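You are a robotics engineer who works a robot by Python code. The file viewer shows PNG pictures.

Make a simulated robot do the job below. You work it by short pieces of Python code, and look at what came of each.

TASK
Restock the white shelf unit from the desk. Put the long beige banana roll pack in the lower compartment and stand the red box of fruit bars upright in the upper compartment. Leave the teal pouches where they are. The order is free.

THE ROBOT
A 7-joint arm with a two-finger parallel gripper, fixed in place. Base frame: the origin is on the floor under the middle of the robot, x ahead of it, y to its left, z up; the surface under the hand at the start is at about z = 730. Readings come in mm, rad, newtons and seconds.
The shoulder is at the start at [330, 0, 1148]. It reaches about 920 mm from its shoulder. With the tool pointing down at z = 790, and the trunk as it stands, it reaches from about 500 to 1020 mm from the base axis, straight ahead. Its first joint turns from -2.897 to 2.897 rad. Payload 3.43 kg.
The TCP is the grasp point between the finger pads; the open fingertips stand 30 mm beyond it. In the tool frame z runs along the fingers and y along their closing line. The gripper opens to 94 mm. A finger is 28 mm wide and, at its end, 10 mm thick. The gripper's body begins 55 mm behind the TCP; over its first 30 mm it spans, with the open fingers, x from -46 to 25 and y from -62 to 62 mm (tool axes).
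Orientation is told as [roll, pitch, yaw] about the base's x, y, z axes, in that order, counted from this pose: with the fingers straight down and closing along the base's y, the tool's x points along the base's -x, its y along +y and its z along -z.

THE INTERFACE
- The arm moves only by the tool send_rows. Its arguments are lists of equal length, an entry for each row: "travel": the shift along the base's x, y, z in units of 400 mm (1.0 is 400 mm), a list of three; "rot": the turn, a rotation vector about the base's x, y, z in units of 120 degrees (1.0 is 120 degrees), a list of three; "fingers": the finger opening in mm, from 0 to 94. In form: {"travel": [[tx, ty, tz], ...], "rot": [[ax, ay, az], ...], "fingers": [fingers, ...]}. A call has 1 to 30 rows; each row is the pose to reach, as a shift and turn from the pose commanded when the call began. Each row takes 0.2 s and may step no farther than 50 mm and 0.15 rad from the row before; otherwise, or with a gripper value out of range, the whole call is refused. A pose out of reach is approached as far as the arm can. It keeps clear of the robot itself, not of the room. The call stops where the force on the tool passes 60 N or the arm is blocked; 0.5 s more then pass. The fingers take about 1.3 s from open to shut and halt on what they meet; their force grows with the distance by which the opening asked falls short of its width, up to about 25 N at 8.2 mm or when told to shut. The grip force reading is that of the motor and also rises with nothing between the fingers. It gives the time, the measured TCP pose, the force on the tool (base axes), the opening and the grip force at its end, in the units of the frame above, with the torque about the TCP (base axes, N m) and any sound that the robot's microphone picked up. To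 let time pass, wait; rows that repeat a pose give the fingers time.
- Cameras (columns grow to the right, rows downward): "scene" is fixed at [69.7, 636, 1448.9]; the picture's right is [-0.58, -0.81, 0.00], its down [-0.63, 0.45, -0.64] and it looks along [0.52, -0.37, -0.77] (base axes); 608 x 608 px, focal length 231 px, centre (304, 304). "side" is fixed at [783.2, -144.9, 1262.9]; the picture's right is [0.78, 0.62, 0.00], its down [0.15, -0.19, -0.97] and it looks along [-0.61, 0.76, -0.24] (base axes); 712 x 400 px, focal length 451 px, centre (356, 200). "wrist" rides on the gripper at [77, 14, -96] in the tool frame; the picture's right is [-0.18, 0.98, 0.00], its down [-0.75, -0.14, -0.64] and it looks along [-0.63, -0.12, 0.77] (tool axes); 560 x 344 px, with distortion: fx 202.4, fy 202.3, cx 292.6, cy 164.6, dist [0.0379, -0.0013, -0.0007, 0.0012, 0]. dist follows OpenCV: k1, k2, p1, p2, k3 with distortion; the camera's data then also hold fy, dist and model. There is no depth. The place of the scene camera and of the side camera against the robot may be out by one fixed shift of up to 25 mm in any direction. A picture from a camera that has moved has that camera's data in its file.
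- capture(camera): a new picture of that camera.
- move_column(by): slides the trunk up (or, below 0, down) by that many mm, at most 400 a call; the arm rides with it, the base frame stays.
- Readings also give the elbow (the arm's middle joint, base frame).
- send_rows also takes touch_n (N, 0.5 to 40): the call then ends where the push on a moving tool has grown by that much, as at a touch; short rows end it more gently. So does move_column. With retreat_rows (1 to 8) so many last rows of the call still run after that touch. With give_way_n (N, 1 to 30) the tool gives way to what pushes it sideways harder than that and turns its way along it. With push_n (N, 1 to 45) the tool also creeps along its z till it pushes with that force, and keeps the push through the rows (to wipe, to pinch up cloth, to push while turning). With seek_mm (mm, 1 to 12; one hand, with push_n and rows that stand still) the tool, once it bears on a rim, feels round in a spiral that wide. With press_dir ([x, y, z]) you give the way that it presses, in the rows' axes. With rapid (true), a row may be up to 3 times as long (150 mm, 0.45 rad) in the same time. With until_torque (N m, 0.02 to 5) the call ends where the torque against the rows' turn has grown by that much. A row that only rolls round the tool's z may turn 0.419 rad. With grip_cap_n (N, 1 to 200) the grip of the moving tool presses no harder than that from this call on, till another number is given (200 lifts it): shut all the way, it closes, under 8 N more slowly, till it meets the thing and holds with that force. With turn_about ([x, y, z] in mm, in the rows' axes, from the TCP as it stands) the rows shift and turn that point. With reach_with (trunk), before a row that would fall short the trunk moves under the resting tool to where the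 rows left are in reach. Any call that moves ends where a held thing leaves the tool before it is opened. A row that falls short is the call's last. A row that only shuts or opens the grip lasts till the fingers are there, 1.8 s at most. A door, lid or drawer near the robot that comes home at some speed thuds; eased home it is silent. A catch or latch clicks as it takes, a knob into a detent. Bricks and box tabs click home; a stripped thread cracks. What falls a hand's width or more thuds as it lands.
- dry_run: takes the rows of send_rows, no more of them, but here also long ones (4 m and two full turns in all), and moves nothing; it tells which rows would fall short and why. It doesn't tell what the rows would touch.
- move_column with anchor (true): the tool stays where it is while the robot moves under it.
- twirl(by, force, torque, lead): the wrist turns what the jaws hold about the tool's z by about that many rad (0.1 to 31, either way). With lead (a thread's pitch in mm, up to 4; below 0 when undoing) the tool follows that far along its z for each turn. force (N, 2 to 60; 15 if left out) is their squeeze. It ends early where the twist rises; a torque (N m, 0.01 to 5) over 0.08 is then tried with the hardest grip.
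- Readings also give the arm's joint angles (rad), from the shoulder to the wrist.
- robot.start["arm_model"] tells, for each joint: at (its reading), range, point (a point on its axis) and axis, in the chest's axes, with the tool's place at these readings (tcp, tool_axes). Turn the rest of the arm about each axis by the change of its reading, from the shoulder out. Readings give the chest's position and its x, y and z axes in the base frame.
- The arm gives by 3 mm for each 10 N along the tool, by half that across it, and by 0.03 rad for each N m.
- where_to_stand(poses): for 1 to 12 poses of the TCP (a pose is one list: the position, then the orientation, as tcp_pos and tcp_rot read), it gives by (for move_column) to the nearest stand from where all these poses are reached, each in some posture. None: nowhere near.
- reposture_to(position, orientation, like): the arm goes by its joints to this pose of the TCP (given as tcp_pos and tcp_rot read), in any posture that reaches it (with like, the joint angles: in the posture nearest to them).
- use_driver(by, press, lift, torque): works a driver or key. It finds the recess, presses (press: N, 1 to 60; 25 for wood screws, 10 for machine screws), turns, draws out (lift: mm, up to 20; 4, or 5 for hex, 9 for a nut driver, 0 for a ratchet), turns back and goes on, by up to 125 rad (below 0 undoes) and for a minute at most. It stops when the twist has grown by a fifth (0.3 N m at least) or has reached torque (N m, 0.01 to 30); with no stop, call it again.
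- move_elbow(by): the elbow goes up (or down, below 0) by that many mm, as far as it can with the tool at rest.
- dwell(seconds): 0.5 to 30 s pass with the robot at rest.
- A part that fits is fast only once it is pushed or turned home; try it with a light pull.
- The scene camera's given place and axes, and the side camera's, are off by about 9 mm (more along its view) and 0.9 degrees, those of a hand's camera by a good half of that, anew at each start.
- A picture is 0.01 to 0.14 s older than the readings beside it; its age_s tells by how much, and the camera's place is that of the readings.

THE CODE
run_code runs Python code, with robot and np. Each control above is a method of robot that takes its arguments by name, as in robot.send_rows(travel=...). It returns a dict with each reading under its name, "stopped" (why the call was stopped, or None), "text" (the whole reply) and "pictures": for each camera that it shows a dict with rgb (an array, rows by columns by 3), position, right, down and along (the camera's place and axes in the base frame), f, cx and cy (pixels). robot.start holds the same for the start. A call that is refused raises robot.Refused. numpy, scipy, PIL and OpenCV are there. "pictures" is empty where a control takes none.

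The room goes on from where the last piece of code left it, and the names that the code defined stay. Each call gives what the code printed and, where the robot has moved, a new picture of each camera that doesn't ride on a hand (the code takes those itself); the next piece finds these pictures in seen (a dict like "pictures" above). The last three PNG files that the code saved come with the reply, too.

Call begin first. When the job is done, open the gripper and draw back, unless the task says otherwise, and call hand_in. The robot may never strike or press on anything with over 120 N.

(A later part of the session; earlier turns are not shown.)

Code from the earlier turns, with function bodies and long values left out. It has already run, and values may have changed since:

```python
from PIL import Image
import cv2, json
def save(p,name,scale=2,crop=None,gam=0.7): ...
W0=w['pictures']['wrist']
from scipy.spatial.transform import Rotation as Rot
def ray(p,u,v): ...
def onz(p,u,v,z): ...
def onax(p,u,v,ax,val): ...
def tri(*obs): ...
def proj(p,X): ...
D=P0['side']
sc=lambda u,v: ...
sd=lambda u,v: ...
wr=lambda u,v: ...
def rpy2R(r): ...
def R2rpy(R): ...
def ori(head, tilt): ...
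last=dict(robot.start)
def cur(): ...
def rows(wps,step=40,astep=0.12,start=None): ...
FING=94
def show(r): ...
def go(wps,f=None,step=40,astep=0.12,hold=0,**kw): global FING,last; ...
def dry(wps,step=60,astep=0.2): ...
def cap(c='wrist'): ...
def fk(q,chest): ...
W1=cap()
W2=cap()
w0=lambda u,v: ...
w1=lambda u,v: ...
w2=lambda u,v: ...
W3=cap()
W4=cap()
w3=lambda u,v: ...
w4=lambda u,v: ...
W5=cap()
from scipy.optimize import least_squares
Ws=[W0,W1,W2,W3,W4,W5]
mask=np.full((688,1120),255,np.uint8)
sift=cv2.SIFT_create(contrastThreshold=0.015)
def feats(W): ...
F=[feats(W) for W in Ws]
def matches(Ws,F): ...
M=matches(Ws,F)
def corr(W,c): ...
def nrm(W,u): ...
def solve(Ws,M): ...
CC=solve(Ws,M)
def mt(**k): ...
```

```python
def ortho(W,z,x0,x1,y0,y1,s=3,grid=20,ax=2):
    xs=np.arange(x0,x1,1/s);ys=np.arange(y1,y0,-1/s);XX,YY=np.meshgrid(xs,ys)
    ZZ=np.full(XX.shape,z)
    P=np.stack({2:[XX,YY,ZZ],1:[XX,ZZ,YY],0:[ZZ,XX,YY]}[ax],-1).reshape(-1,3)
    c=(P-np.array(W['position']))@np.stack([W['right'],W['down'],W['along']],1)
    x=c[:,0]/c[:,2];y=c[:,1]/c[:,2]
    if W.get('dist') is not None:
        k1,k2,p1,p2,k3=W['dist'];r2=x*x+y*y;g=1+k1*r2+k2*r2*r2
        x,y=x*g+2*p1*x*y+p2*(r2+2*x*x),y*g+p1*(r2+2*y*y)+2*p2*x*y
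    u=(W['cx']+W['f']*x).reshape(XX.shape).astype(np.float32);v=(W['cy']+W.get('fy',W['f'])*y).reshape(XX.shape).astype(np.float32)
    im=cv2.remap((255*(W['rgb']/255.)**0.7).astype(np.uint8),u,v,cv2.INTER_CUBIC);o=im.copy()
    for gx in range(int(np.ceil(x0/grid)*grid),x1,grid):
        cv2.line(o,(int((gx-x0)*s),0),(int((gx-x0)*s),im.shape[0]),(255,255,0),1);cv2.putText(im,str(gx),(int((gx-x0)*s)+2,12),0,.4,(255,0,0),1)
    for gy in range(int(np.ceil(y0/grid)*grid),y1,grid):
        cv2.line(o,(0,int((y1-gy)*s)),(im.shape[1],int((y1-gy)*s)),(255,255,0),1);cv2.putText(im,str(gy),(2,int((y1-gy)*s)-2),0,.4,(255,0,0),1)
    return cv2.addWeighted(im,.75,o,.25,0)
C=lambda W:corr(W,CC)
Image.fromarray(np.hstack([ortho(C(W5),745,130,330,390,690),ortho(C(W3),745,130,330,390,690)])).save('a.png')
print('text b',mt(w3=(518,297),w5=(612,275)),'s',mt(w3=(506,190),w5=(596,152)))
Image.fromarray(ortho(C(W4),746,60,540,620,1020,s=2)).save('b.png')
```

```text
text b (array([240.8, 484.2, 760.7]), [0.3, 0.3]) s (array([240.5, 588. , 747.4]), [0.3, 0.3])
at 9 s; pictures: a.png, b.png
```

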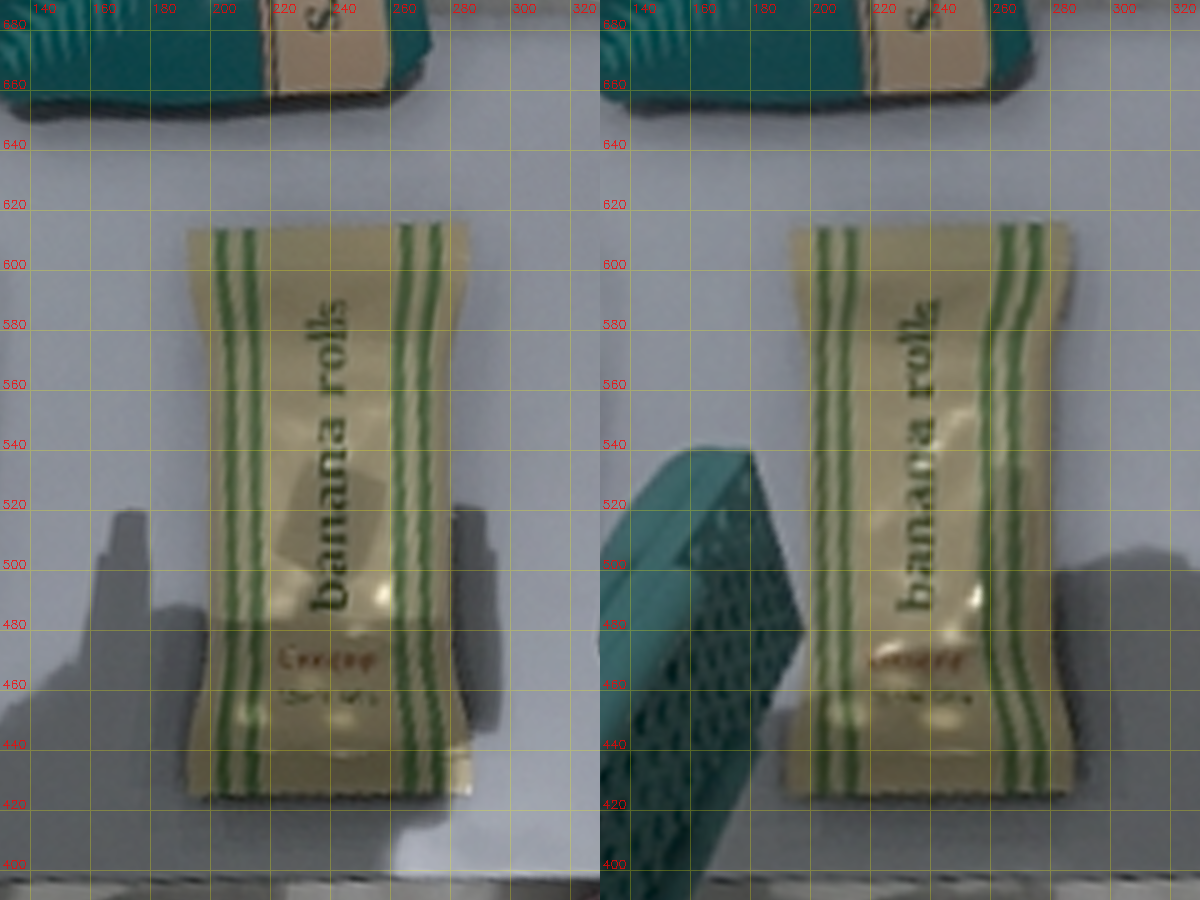

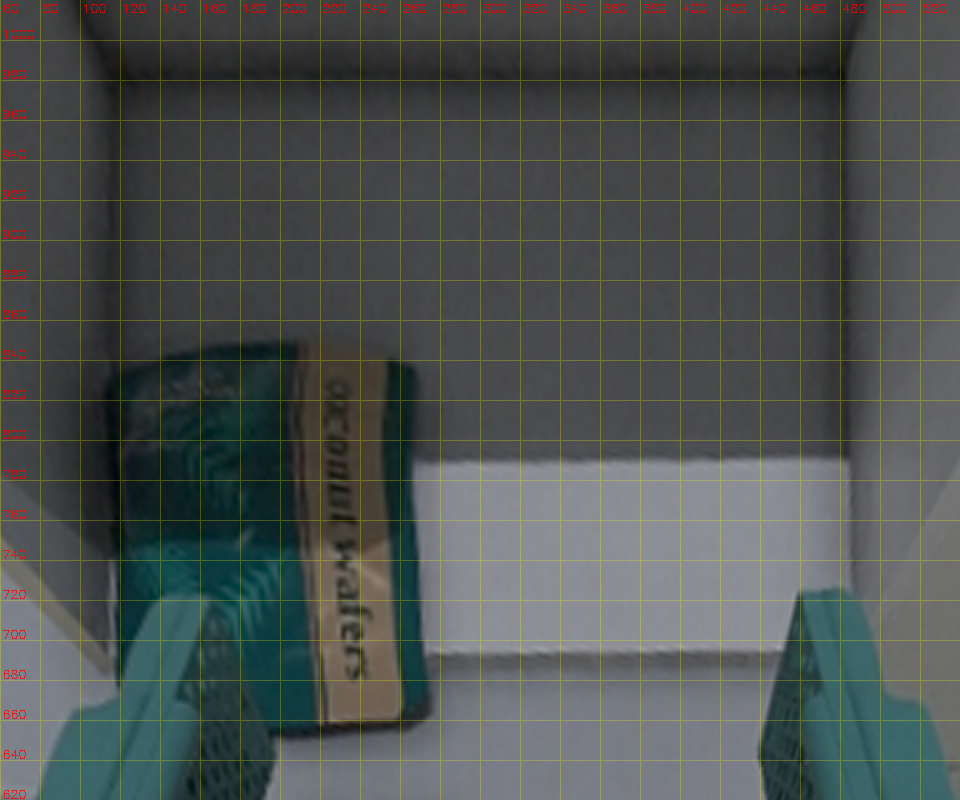

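```python
save(seen['side'],'a.png',6,(230,130,390,280))
save(seen['scene'],'b.png',6,(270,240,430,400))
for t in (60,70,80):
    dry([((260,485,960),ori(45,50)),((290,485,900),ori(0,t)),((330,485,820),ori(0,t)),((410,485,810),ori(0,t)),((410,485,900),ori(0,t)),((380,520,1130),ori(90,t)),((380,780,1120),ori(90,t))],step=100,astep=0.3)
print(Ws[5]['position'])
pts,axs,t,Rt=fk(last['joint angles'],np.array(last['chest position']));print(pts.round(),t,last['tcp_pos'])
```

```text
18 would fall short: row 1, 2, 3, 4, 5, 6, 7, 8, 9, 10, 11, 12 (row 1: the arm would meet the robot's body; short by 3.0 mm and 0.052 rad; another posture of the arm reaches the last pose; with reach_with the robot looks for a place from which the rows are in reach)
18 would fall short: row 1, 2, 3, 4, 5, 6, 7 (row 1: the arm would meet the robot's body; short by 3.0 mm and 0.052 rad; another posture of the arm reaches the last pose; with reach_with the robot looks for a place from which the rows are in reach)
19 would fall short: row 1, 2, 3, 4, 5, 6, 7, 8 (row 1: the arm would meet the robot's body; short by 3.0 mm and 0.052 rad; another posture of the arm reaches the last pose; with reach_with the robot looks for a place from which the rows are in reach)
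[ 252.7  445.7 1082.2]
[[3.300e+02 1.000e+00 1.245e+03]
 [3.300e+02 1.000e+00 1.145e+03]
 [2.290e+02 3.100e+01 1.181e+03]
 [2.000e+00 1.380e+02 1.258e+03]
 [5.700e+01 2.310e+02 1.229e+03]
 [2.410e+02 3.180e+02 1.116e+03]
 [2.410e+02 3.630e+02 1.062e+03]] [239.75238969 449.6440635  958.81364219] [240.7, 449.4, 958.2]
at 9 s; pictures: scene, side, a.png, b.png
```

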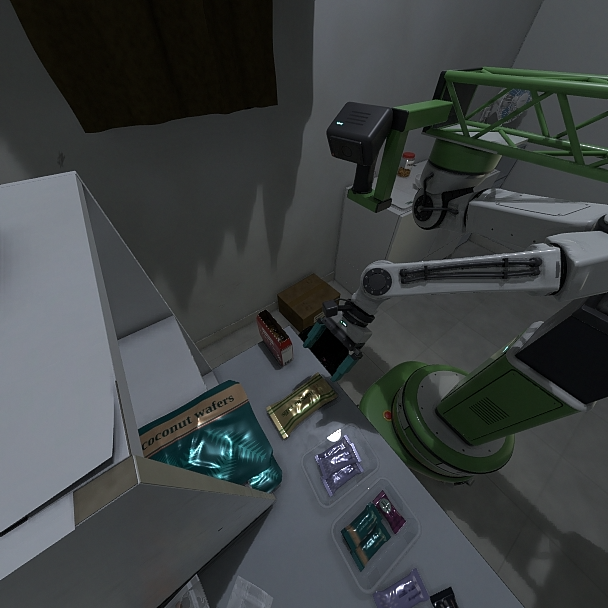

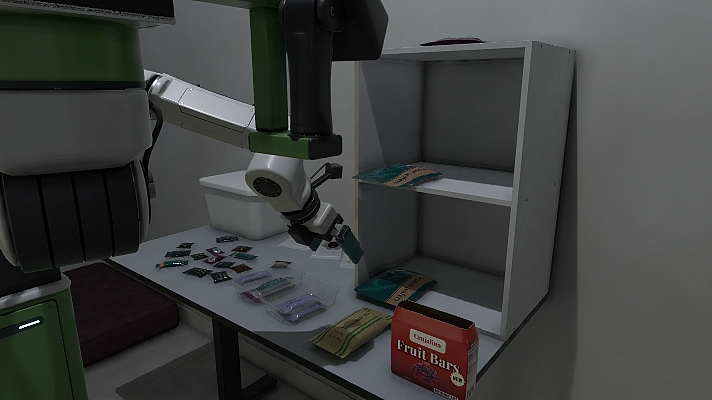

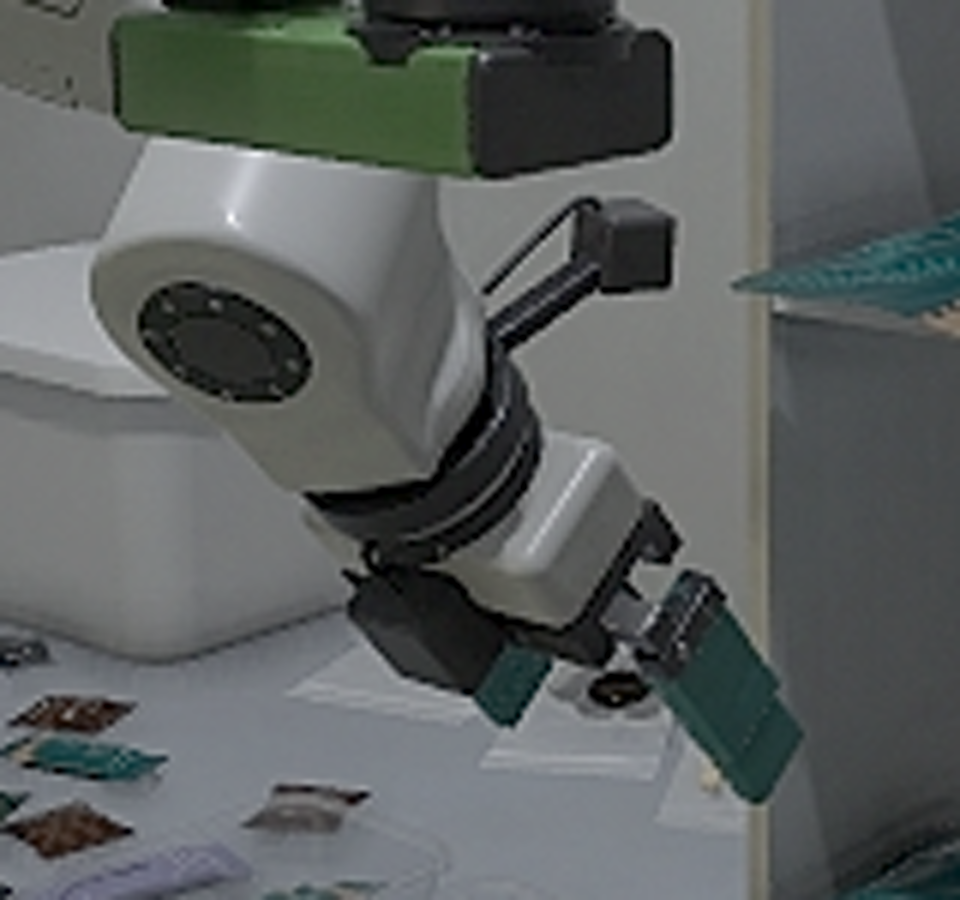

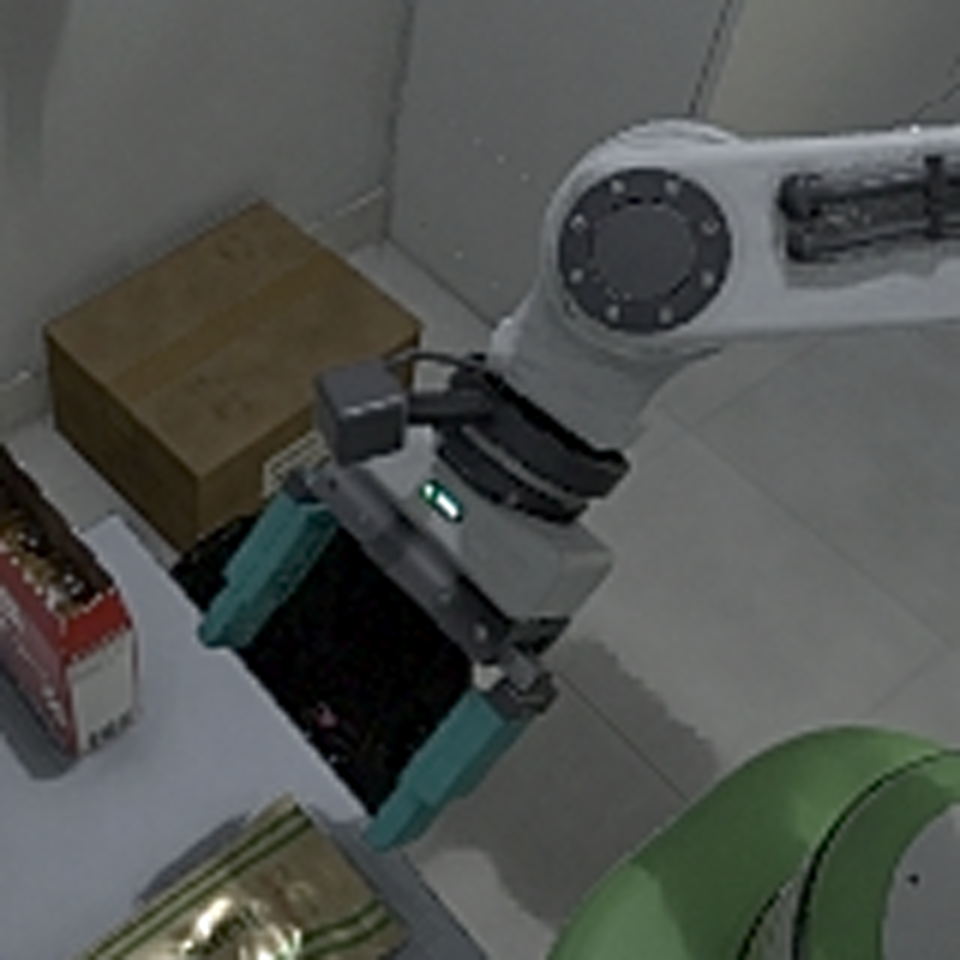

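```python
p,Rt=cur()
T2=lambda v:p+Rt@np.array(v,float)
z6=lambda u,v:(230+(u-2.5)/6,130+(v-2.5)/6)
z3=lambda u,v:(250+(u-1)/3,20+(v-1)/3)
obs=[((287.2,425.6,742),z3(275,1015)),((193.2,425.6,744),z3(175,960)),((378.3,468.8,864),z3(442,858)),((379.4,500.5,862),z3(462,843)),((509.7,500.6,866),z3(672,906)),((508.8,470.5,866),z3(655,926)),((102.6,696.8,730),z3(316,805)),((114,983,746),z3(502,700)),((483,694,746),z3(751,942)),
 (T2((14,52,30)),z6(803,735)),(T2((-14,52,30)),z6(757,803)),(T2((77,14,-96)),z6(630,252))]
def cal(Wc,obs):
    def r(c): return np.r_[np.concatenate([proj(corr(Wc,c),X)[0]-u for X,u in obs]),c[:3]/20,c[3:]/0.016]
    s=least_squares(r,np.zeros(6),loss='soft_l1',x_scale=[1,1,1,.002,.002,.002]);print(s.x.round(3),s.fun[:-6].round(1));return s.x
CD=cal(D,obs);Dc=corr(D,CD)
for u in [(350,610),(385,665),(470,695),(505,640),(345,575),(672,215),(640,200),(590,197)]:
    o,d=ray(Dc,*z6(*u));ol=Rt.T@(o-p);dl=Rt.T@d
    print(u,[ (ol+dl*(yy-ol[1])/dl[1]).round().tolist() for yy in(-20,0,20)])
for n,u in dict(mid_top_R=(787,543),mid_bot_R=(785,559),top_under_R=(824,82),top_top=(830,62),mid_top_L=(328,478),mid_bot_L=(328,488)).items(): print(n,onax(Dc,*z3(*u),1,694).round())
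print('mid back L',onax(Dc,*z3(514,424),1,983).round())
print('upper pouch',onz(Dc,*z3(577,461),1045).round(),onz(Dc,*z3(440,502),1040).round(),onz(Dc,*z3(306,471),1040).round())
print('box bottom',onz(Dc,*z3(424,1058),730).round())
```

```text
[-6.2390e+00  2.0362e+01  1.5350e+01 -4.0000e-03 -0.0000e+00 -7.0000e-03] [ 0.4  0.6 -2.1  0.6 -0.  -0.1  3.5 -0.3  1.3 -0.1 -1.7  0.5  0.6  0.3
  0.5 -0.2 -1.4 -0.6 -0.7 -2.1 -0.3 -0.9  0.8  5.6]
(350, 610) [[-44.0, -20.0, -85.0], [-52.0, 0.0, -104.0], [-60.0, 20.0, -122.0]]
(385, 665) [[-47.0, -20.0, -61.0], [-55.0, 0.0, -81.0], [-63.0, 20.0, -100.0]]
(470, 695) [[-32.0, -20.0, -24.0], [-41.0, 0.0, -45.0], [-50.0, 20.0, -66.0]]
(505, 640) [[-12.0, -20.0, -24.0], [-21.0, 0.0, -45.0], [-31.0, 20.0, -66.0]]
(345, 575) [[-38.0, -20.0, -94.0], [-46.0, 0.0, -112.0], [-55.0, 20.0, -131.0]]
(672, 215) [[127.0, -20.0, -67.0], [112.0, 0.0, -86.0], [98.0, 20.0, -105.0]]
(640, 200) [[119.0, -20.0, -82.0], [105.0, 0.0, -100.0], [91.0, 20.0, -119.0]]
(590, 197) [[104.0, -20.0, -100.0], [90.0, 0.0, -118.0], [77.0, 20.0, -136.0]]
mid_top_R [ 485.  694. 1028.]
mid_bot_R [ 484.  694. 1017.]
top_under_R [ 481.  694. 1306.]
top_top [ 483.  694. 1317.]
mid_top_L [ 113.  694. 1020.]
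mid_bot_L [ 113.  694. 1012.]
mid back L [ 113.  983. 1028.]
upper pouch [ 292.  773. 1045.] [ 280.  605. 1040.] [ 144.  628. 1040.]
box bottom [373. 464. 730.]
at 9 s; pictures: none, as the robot has not moved
```

```python
Rp=ori(90,50)
r=dry([((240.3,500,840),Rp),((240.3,500,763),Rp),((240.3,500,900),Rp),((380,560,920),Rp),((380,720,810),Rp),((380,790,800),Rp),((380,790,778),Rp)],step=45,astep=0.3)
if 'every row' in r['text']:
    go([((240.3,500,830),Rp)],step=30,hold=2)
    W6=cap();save(W6,'a.png',2)
    Image.fromarray(ortho(C(W6),745,150,330,440,690)).save('b.png')
```

```text
21 every row is in reach
{'stopped': None, 't': 10.7, 'tcp_pos': [242.0, 500.8, 829.8], 'tcp_rot': [-0.001, 0.865, -1.576], 'ft_force': [0.3, 0.1, -0.1], 'ft_torque': [-0.01, -0.02, -0.03], 'width': 94.1, 'grip_force': 0.0, 'joint angles': [-2.765, 1.508, 1.941, 2.077, -0.436, -0.899, 1.772], 'elbow': [-0.2, 169.5, 1113.2], 'chest position': [330.1, 2.0, 1150.6]} []
at 11 s; pictures: scene, side, a.png, b.png
```

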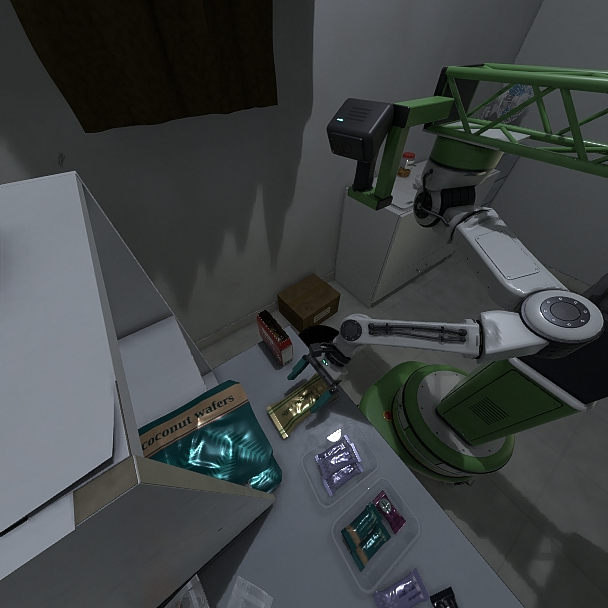

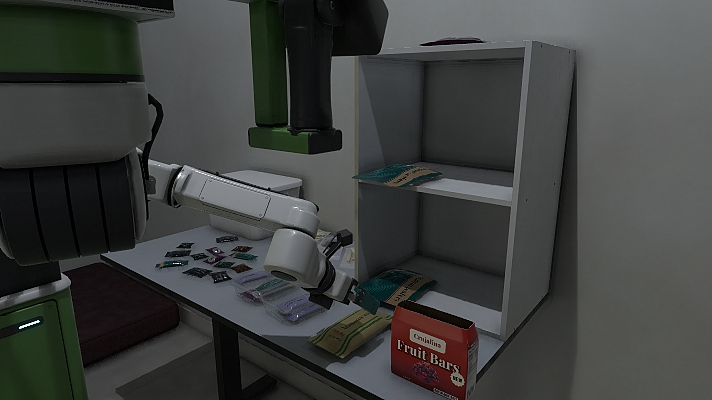

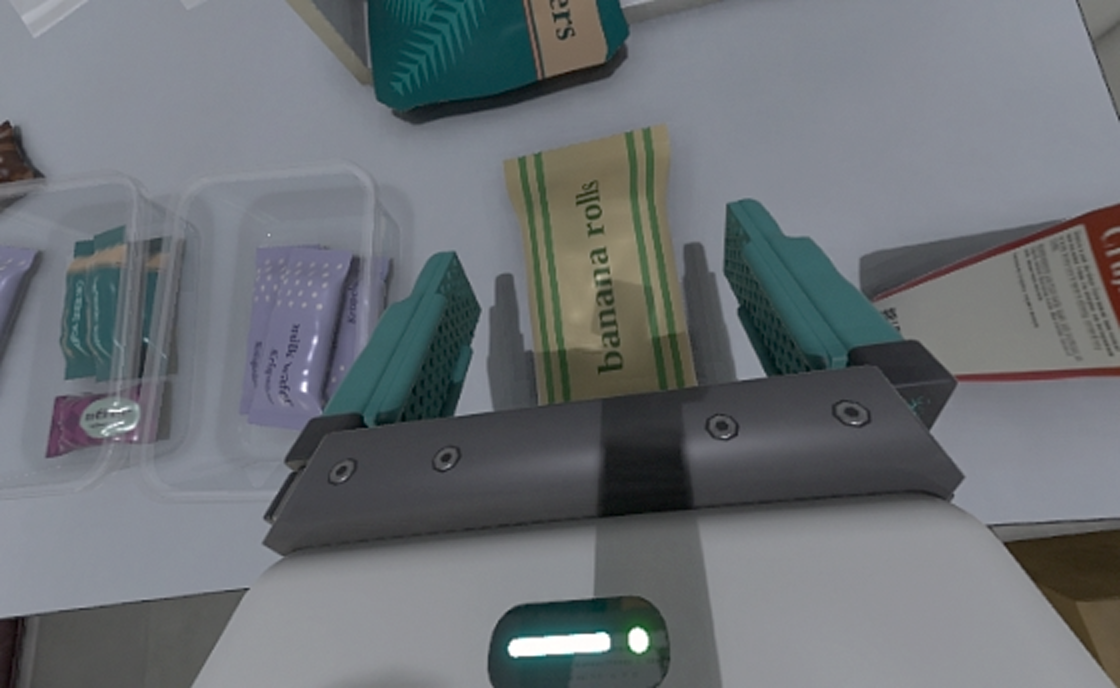

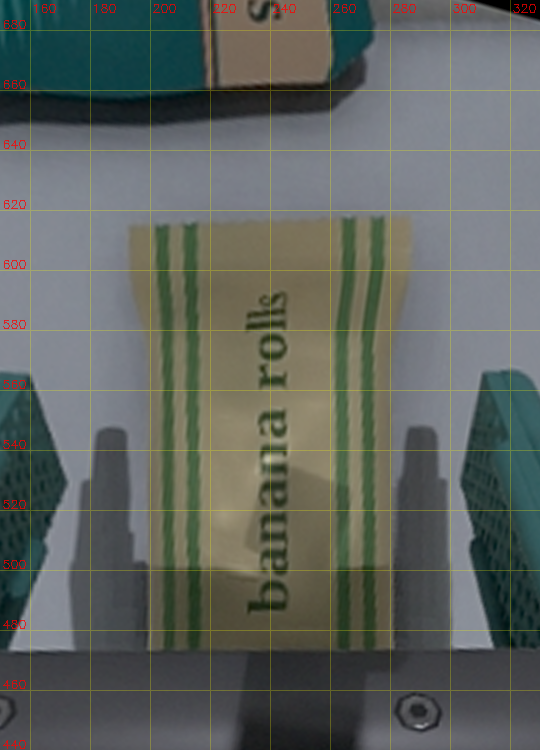

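```python
p,Rt=cur()
print(proj(C(W6),[p+Rt@np.array(v) for v in[(14,-47,30),(14,47,30),(-14,-47,30),(-14,47,30)]])*2+.5)
go([((240.3,500,785),Rp)],step=20,hold=2,touch_n=5)
W7=cap();save(W7,'a.png',2)
```

```text
[[459.72010688 248.89625246]
 [724.58405885 205.02405531]
 [485.48097183 309.06415562]
 [720.82813342 274.57985762]]
{'stopped': None, 't': 13.1, 'tcp_pos': [238.5, 499.3, 786.0], 'tcp_rot': [0.0, 0.877, -1.569], 'ft_force': [-0.7, -0.8, 0.5], 'ft_torque': [-0.01, 0.0, 0.0], 'width': 94.1, 'grip_force': 0.1, 'joint angles': [-2.766, 1.417, 2.002, 2.023, -0.312, -0.876, 1.749], 'elbow': [4.6, 163.3, 1078.5], 'chest position': [330.1, 2.0, 1150.6]} []
at 13 s; pictures: scene, side, a.png
```

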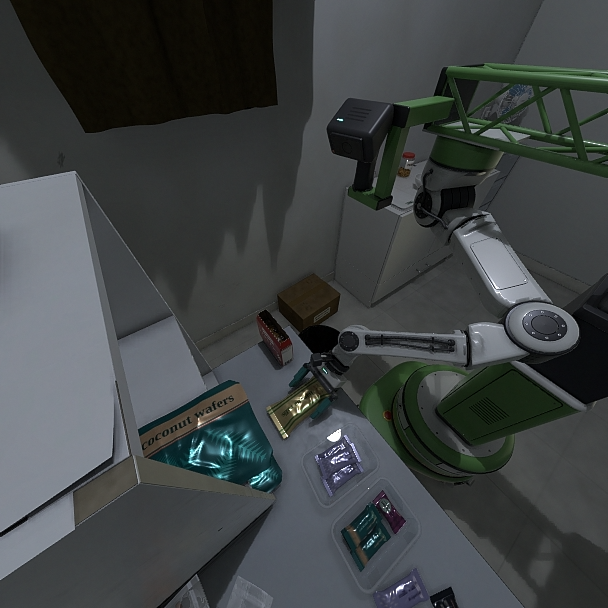

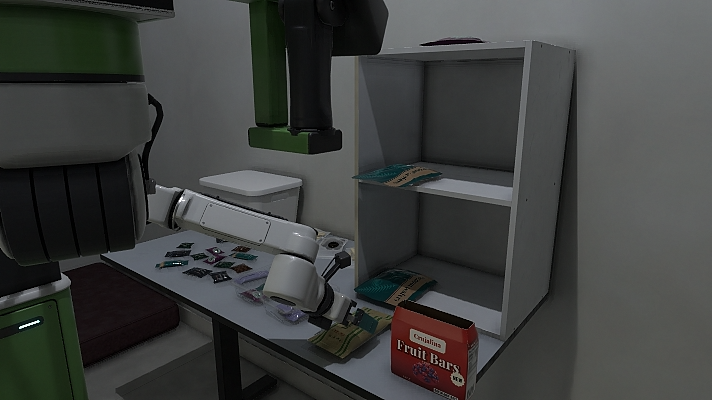

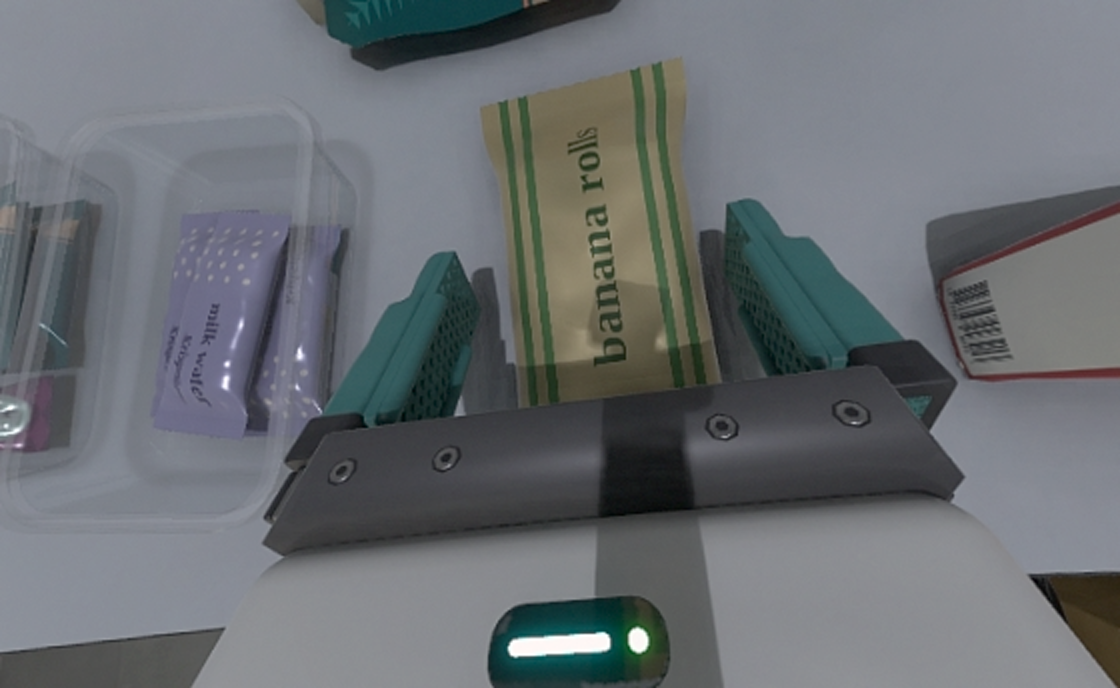

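```python
go([((240.3,500,762.5),Rp)],step=4,hold=2,touch_n=3)
W8=cap();save(W8,'a.png',2);save(cap('side'),'b.png',6,(260,250,420,380))
```

```text
{'stopped': None, 't': 14.9, 'tcp_pos': [239.7, 499.5, 763.5], 'tcp_rot': [0.0, 0.877, -1.569], 'ft_force': [-0.2, -0.7, -0.4], 'ft_torque': [0.01, 0.03, 0.02], 'width': 94.1, 'grip_force': 0.1, 'joint angles': [-2.763, 1.37, 2.025, 1.986, -0.267, -0.864, 1.749], 'elbow': [6.8, 165.1, 1058.2], 'chest position': [331.2, -0.9, 1150.1]} []
at 15 s; pictures: scene, side, a.png, b.png
```

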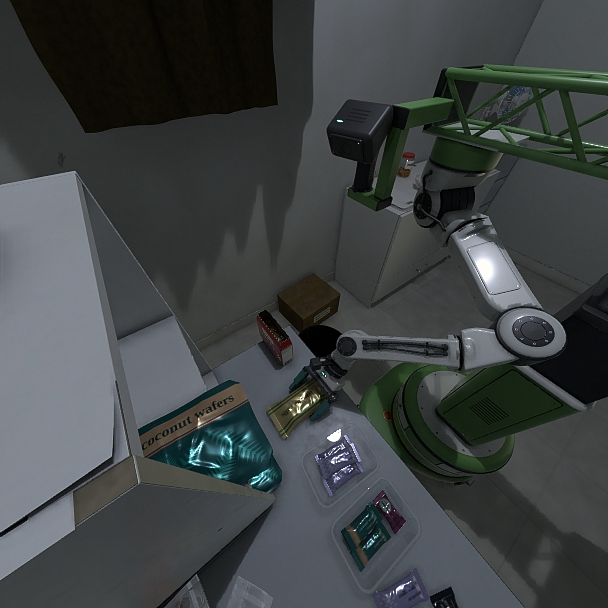

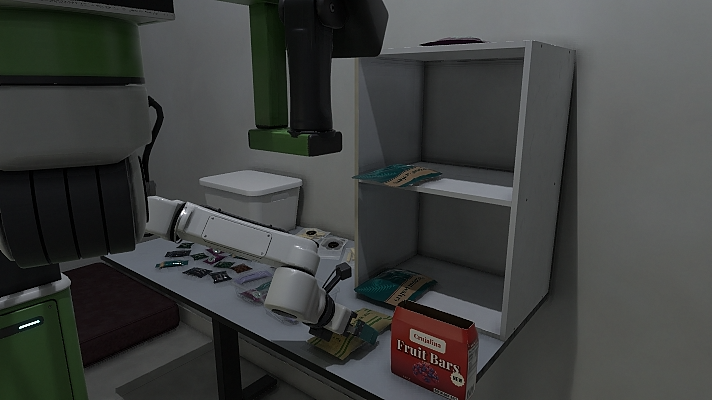

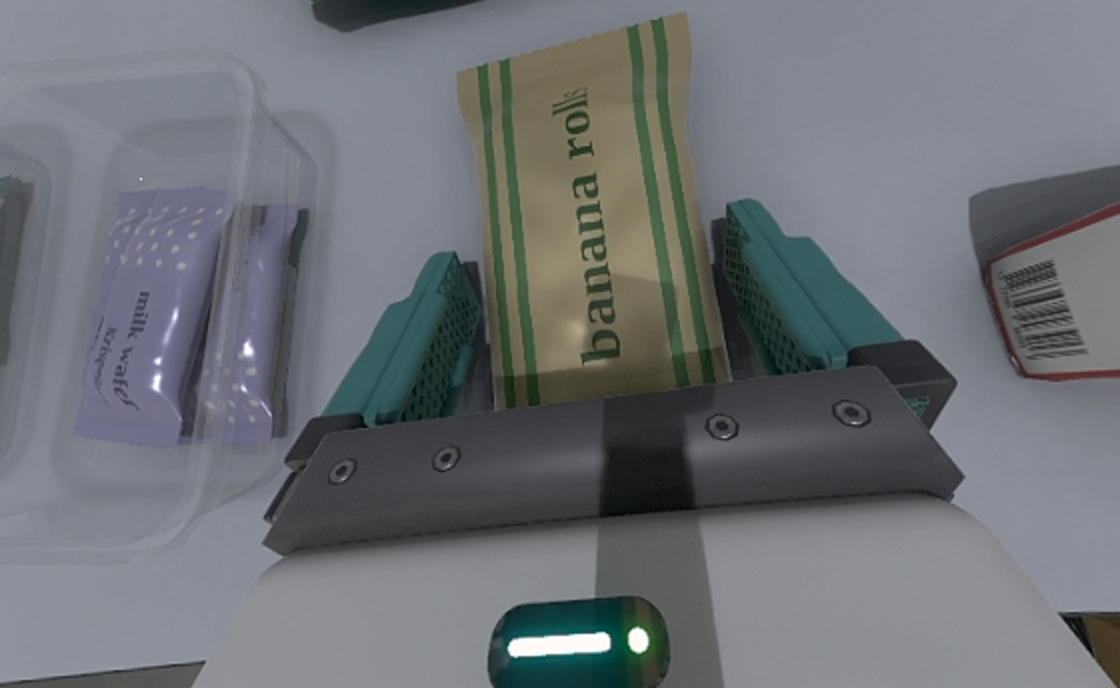

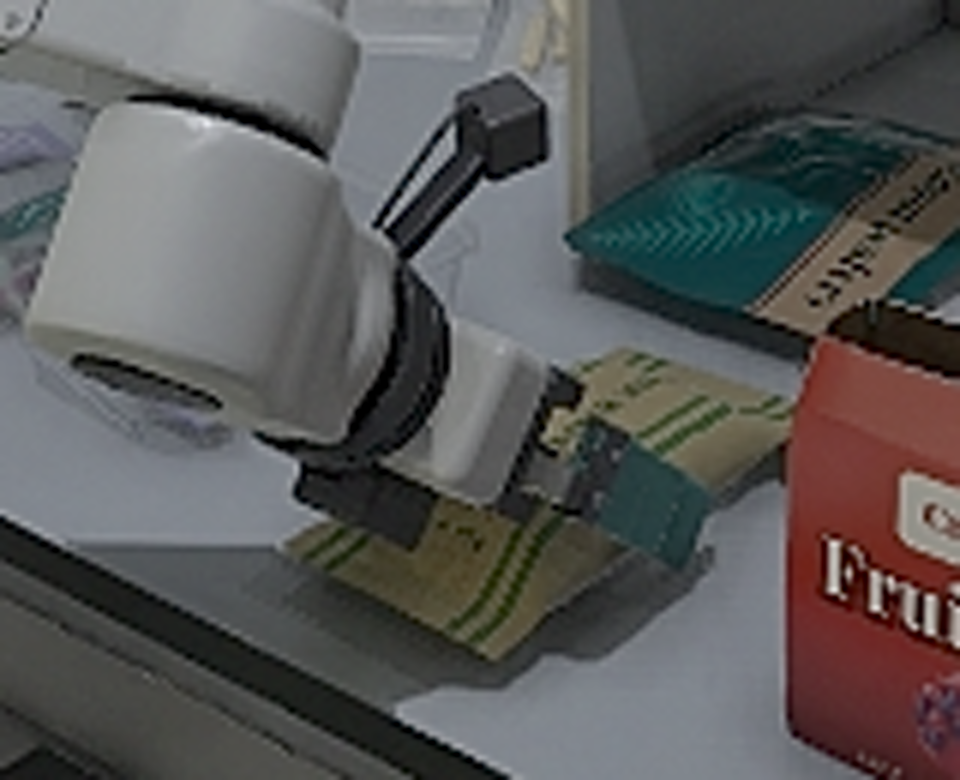

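```python
def grip(f,n=1,**kw):
    global last,FING
    FING=f
    r=robot.send_rows(travel=[[0,0,0]]*n,rot=[[0,0,0]]*n,fingers=[f]*n,**kw);last=r;show(r);return r
def dwell(s=1):
    global last
    r=robot.dwell(seconds=s);last=r;show(r);return r
dwell(1)
grip(0,8,grip_cap_n=10)
W9=cap();save(W9,'a.png',2)
if last['width']>55:
    go([((240,500,795),Rp)],step=6,hold=1)
    dwell(1)
    W10=cap();save(W10,'b.png',2);save(cap('side'),'c.png',6,(260,250,420,380))
```

```text
{'stopped': None, 't': 15.9, 'tcp_pos': [239.7, 499.5, 763.7], 'tcp_rot': [0.0, 0.877, -1.569], 'ft_force': [0.2, -0.6, -0.8], 'ft_torque': [-0.01, 0.04, -0.04], 'width': 94.1, 'grip_force': 0.0, 'joint angles': [-2.763, 1.37, 2.025, 1.988, -0.267, -0.864, 1.749], 'elbow': [6.8, 165.1, 1058.2], 'chest position': [331.2, -0.9, 1150.1]} []
{'stopped': None, 't': 22.4, 'tcp_pos': [239.6, 499.9, 763.8], 'tcp_rot': [0.0, 0.878, -1.567], 'ft_force': [-0.2, -0.1, 0.9], 'ft_torque': [0.04, -0.04, -0.05], 'width': 20.1, 'grip_force': 5.7, 'joint angles': [-2.759, 1.374, 2.025, 1.984, -0.269, -0.86, 1.747], 'elbow': [5.5, 168.6, 1059.8], 'chest position': [331.2, -0.9, 1150.1]} []
at 24 s; pictures: scene, side, a.png
```

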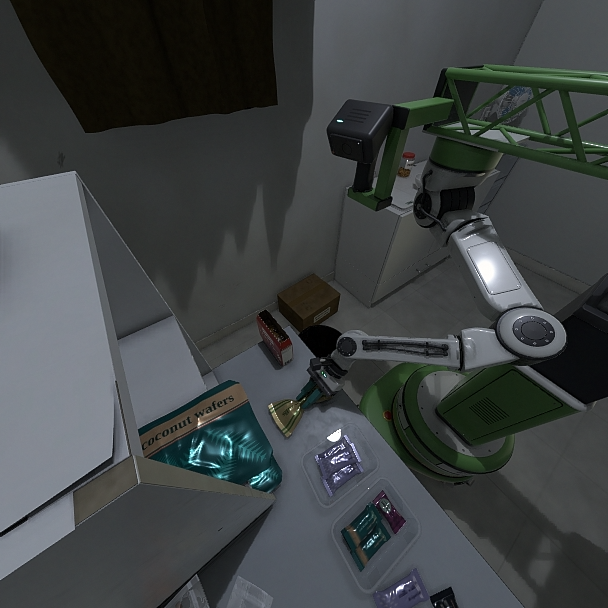

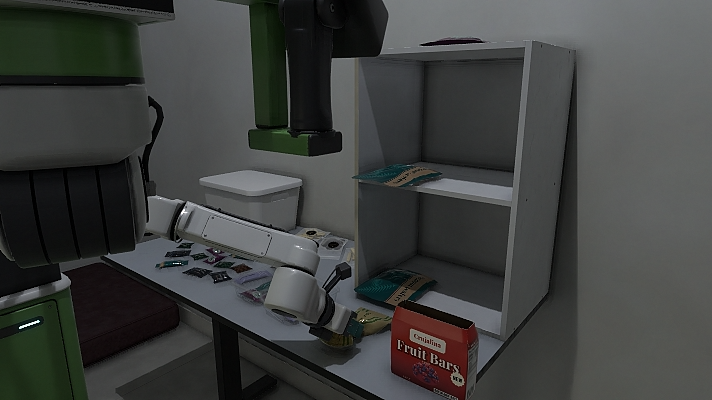

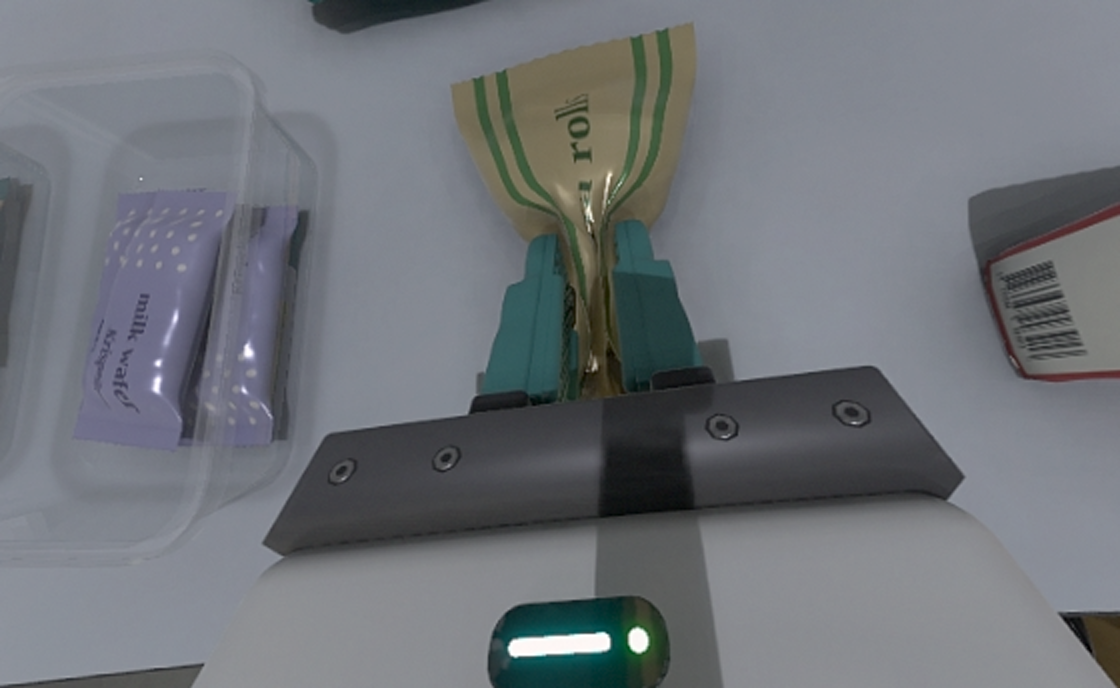

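```python
print(last['text'])
dwell(0.5)
grip(45,3)
dwell(1)
W10=cap();save(W10,'a.png',2);save(cap('side'),'b.png',6,(260,250,420,380))
```

```text
t: 22.4
tcp_pos: [239.6, 499.9, 763.8]
tcp_rot: [0.0, 0.878, -1.567]
ft_force: [-0.2, -0.1, 0.9]
mean force: [0.07, 0.06, 0.35]
ft_torque: [0.04, -0.04, -0.05]
width: 20.1
grip_force: 5.7
joint angles: [-2.759, 1.374, 2.025, 1.984, -0.269, -0.86, 1.747]
elbow: [5.5, 168.6, 1059.8]
joints allow a turn about the tool's z of: [2.094, -0.175]
trunk travel left (down, up): [-343.0, 267.0]
chest position: [331.2, -0.9, 1150.1]
chest axes: [[1.0, 0.0, 0.0], [0.0, 1.0, -0.0001], [0.0, 0.0001, 1.0]]
{'stopped': None, 't': 27.6, 'tcp_pos': [239.4, 499.5, 763.8], 'tcp_rot': [-0.004, 0.872, -1.572], 'ft_force': [-0.3, -0.5, 0.9], 'ft_torque': [-0.01, 0.01, 0.03], 'width': 13.3, 'grip_force': 8.4, 'joint angles': [-2.758, 1.377, 2.026, 1.986, -0.272, -0.86, 1.749], 'elbow': [9.5, 167.3, 1063.5], 'chest position': [331.2, -0.9, 1150.1]} []
{'stopped': None, 't': 29.5, 'tcp_pos': [239.5, 499.6, 763.5], 'tcp_rot': [-0.004, 0.872, -1.572], 'ft_force': [0.1, 0.4, 0.1], 'ft_torque': [0.01, 0.01, 0.04], 'width': 45.5, 'grip_force': 0.0, 'joint angles': [-2.758, 1.377, 2.026, 1.984, -0.272, -0.86, 1.749], 'elbow': [9.6, 164.4, 1058.9], 'chest position': [331.2, -0.9, 1150.1]} []
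{'stopped': None, 't': 30.5, 'tcp_pos': [239.4, 499.6, 763.5], 'tcp_rot': [-0.004, 0.872, -1.572], 'ft_force': [0.4, 0.2, 0.6], 'ft_torque': [0.0, 0.0, -0.04], 'width': 45.5, 'grip_force': 0.1, 'joint angles': [-2.758, 1.377, 2.026, 1.984, -0.272, -0.86, 1.749], 'elbow': [9.6, 164.4, 1058.9], 'chest position': [331.2, -0.9, 1150.1]} []
at 31 s; pictures: scene, side, a.png, b.png
```

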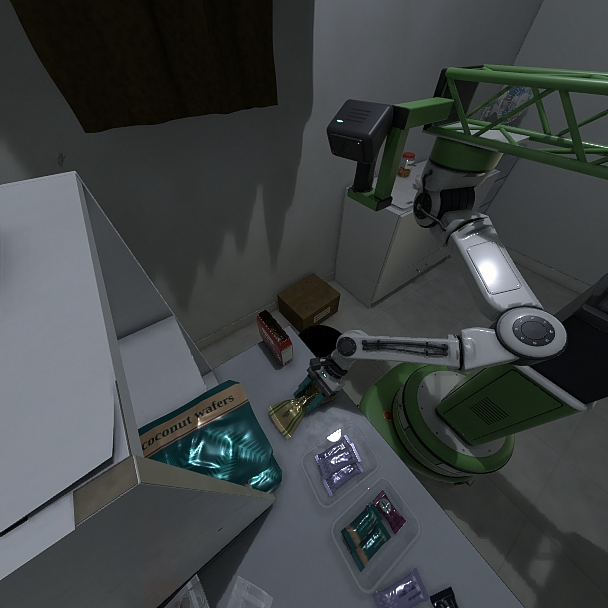

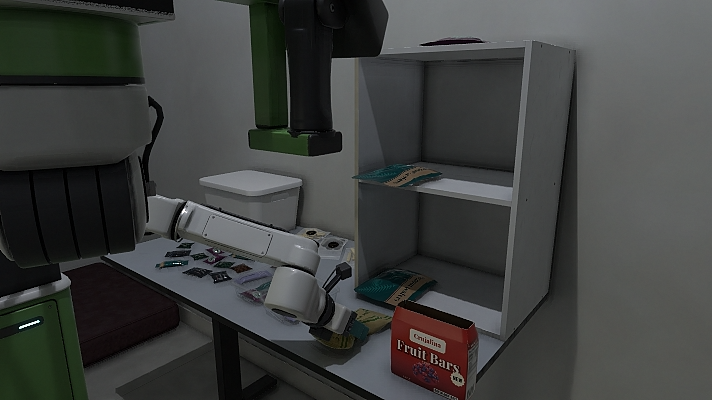

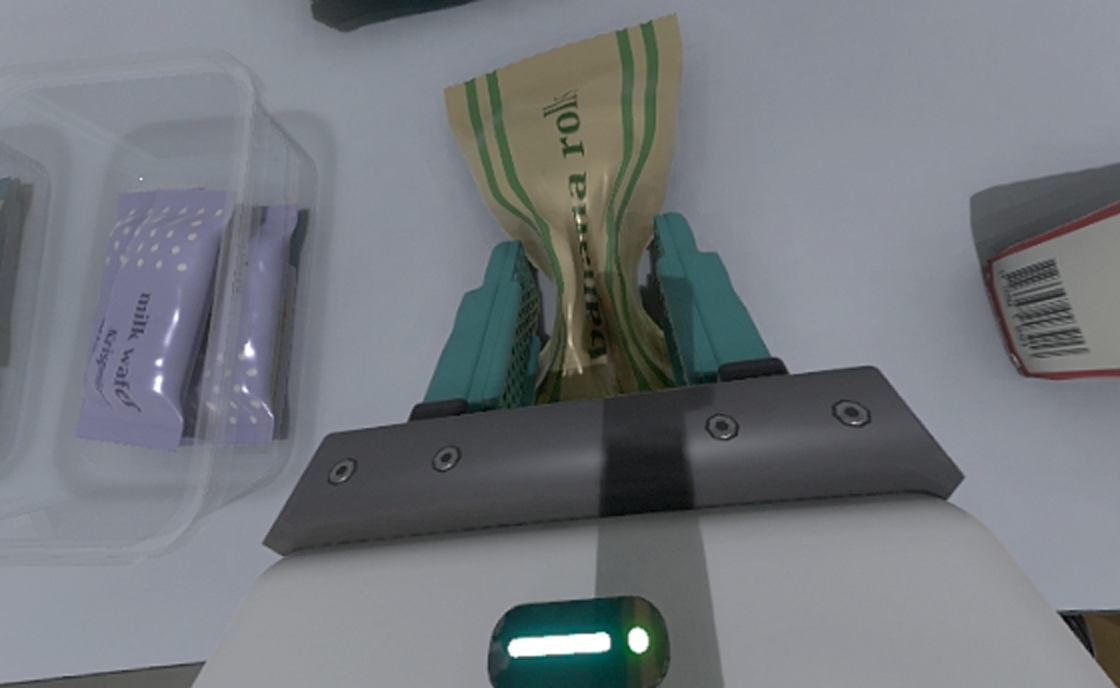

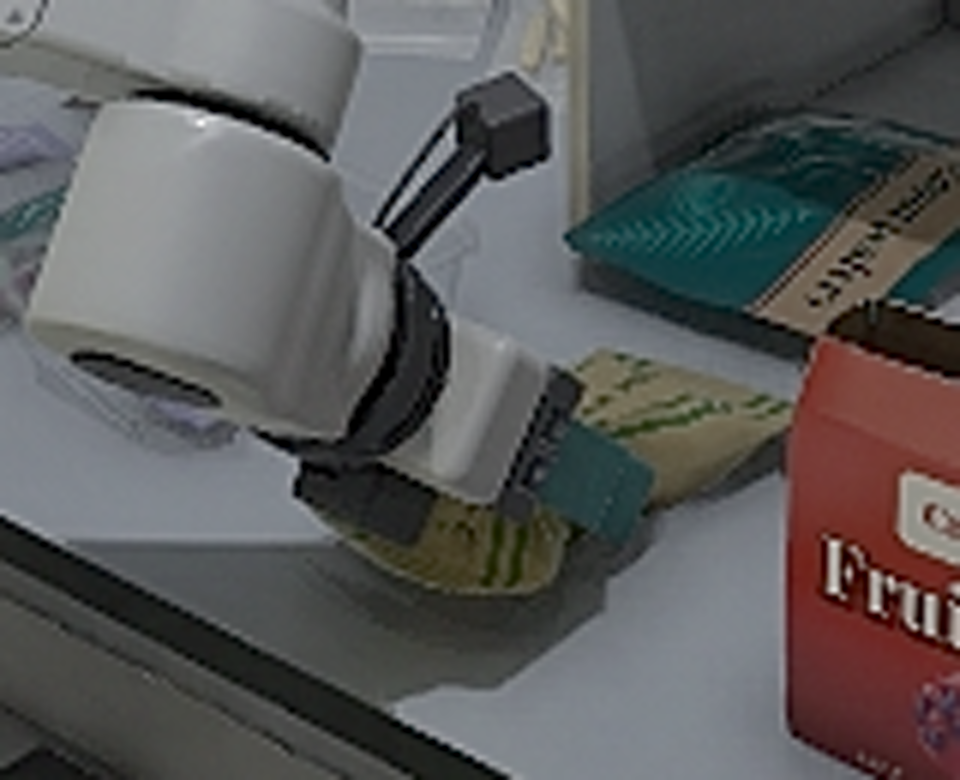

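```python
grip(24,3)
dwell(1)
go([((240,500,795),Rp)],step=6,hold=1)
r=dwell(1.5);print(r['text'])
W10=cap();save(W10,'a.png',2);save(cap('side'),'b.png',6,(260,250,420,380))
```

```text
{'stopped': None, 't': 32.5, 'tcp_pos': [239.6, 499.8, 763.5], 'tcp_rot': [-0.003, 0.872, -1.573], 'ft_force': [-0.6, -0.4, 0.1], 'ft_torque': [-0.01, -0.02, -0.03], 'width': 25.4, 'grip_force': 3.5, 'joint angles': [-2.756, 1.377, 2.026, 1.984, -0.274, -0.862, 1.747], 'elbow': [8.3, 168.2, 1061.5], 'chest position': [331.2, -0.9, 1150.1]} []
{'stopped': None, 't': 34.1, 'tcp_pos': [239.5, 499.8, 763.5], 'tcp_rot': [-0.003, 0.872, -1.573], 'ft_force': [-0.1, -0.2, -0.1], 'ft_torque': [0.0, 0.0, -0.02], 'width': 25.4, 'grip_force': 3.0, 'joint angles': [-2.756, 1.377, 2.026, 1.984, -0.274, -0.862, 1.747], 'elbow': [8.3, 168.2, 1061.5], 'chest position': [331.2, -0.9, 1150.1]} []
{'stopped': None, 't': 36.3, 'tcp_pos': [239.1, 500.8, 795.3], 'tcp_rot': [-0.003, 0.872, -1.573], 'ft_force': [-0.4, 0.0, -1.1], 'ft_torque': [-0.03, 0.0, 0.03], 'width': 25.3, 'grip_force': 3.4, 'joint angles': [-2.763, 1.436, 1.984, 2.033, -0.347, -0.885, 1.763], 'elbow': [1.9, 167.1, 1084.6], 'chest position': [331.2, -0.9, 1150.6]} []
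{'stopped': None, 't': 38.3, 'tcp_pos': [238.9, 500.8, 795.2], 'tcp_rot': [-0.003, 0.872, -1.573], 'ft_force': [0.3, 0.1, -1.1], 'ft_torque': [-0.03, -0.01, 0.03], 'width': 25.3, 'grip_force': 3.4, 'joint angles': [-2.763, 1.435, 1.984, 2.033, -0.347, -0.885, 1.763], 'elbow': [1.9, 167.1, 1084.6], 'chest position': [331.2, -0.8, 1150.6]} []
t: 38.3
tcp_pos: [238.9, 500.8, 795.2]
tcp_rot: [-0.003, 0.872, -1.573]
ft_force: [0.3, 0.1, -1.1]
mean force: [0.03, -0.03, -1.18]
ft_torque: [-0.03, -0.01, 0.03]
width: 25.3
grip_force: 3.4
joint angles: [-2.763, 1.435, 1.984, 2.033, -0.347, -0.885, 1.763]
elbow: [1.9, 167.1, 1084.6]
trunk travel left (down, up): [-343.0, 267.0]
chest position: [331.2, -0.8, 1150.6]
chest axes: [[1.0, 0.0, 0.0], [0.0, 1.0, -0.0001], [0.0, 0.0001, 1.0]]
at 41 s; pictures: scene, side, a.png, b.png
```

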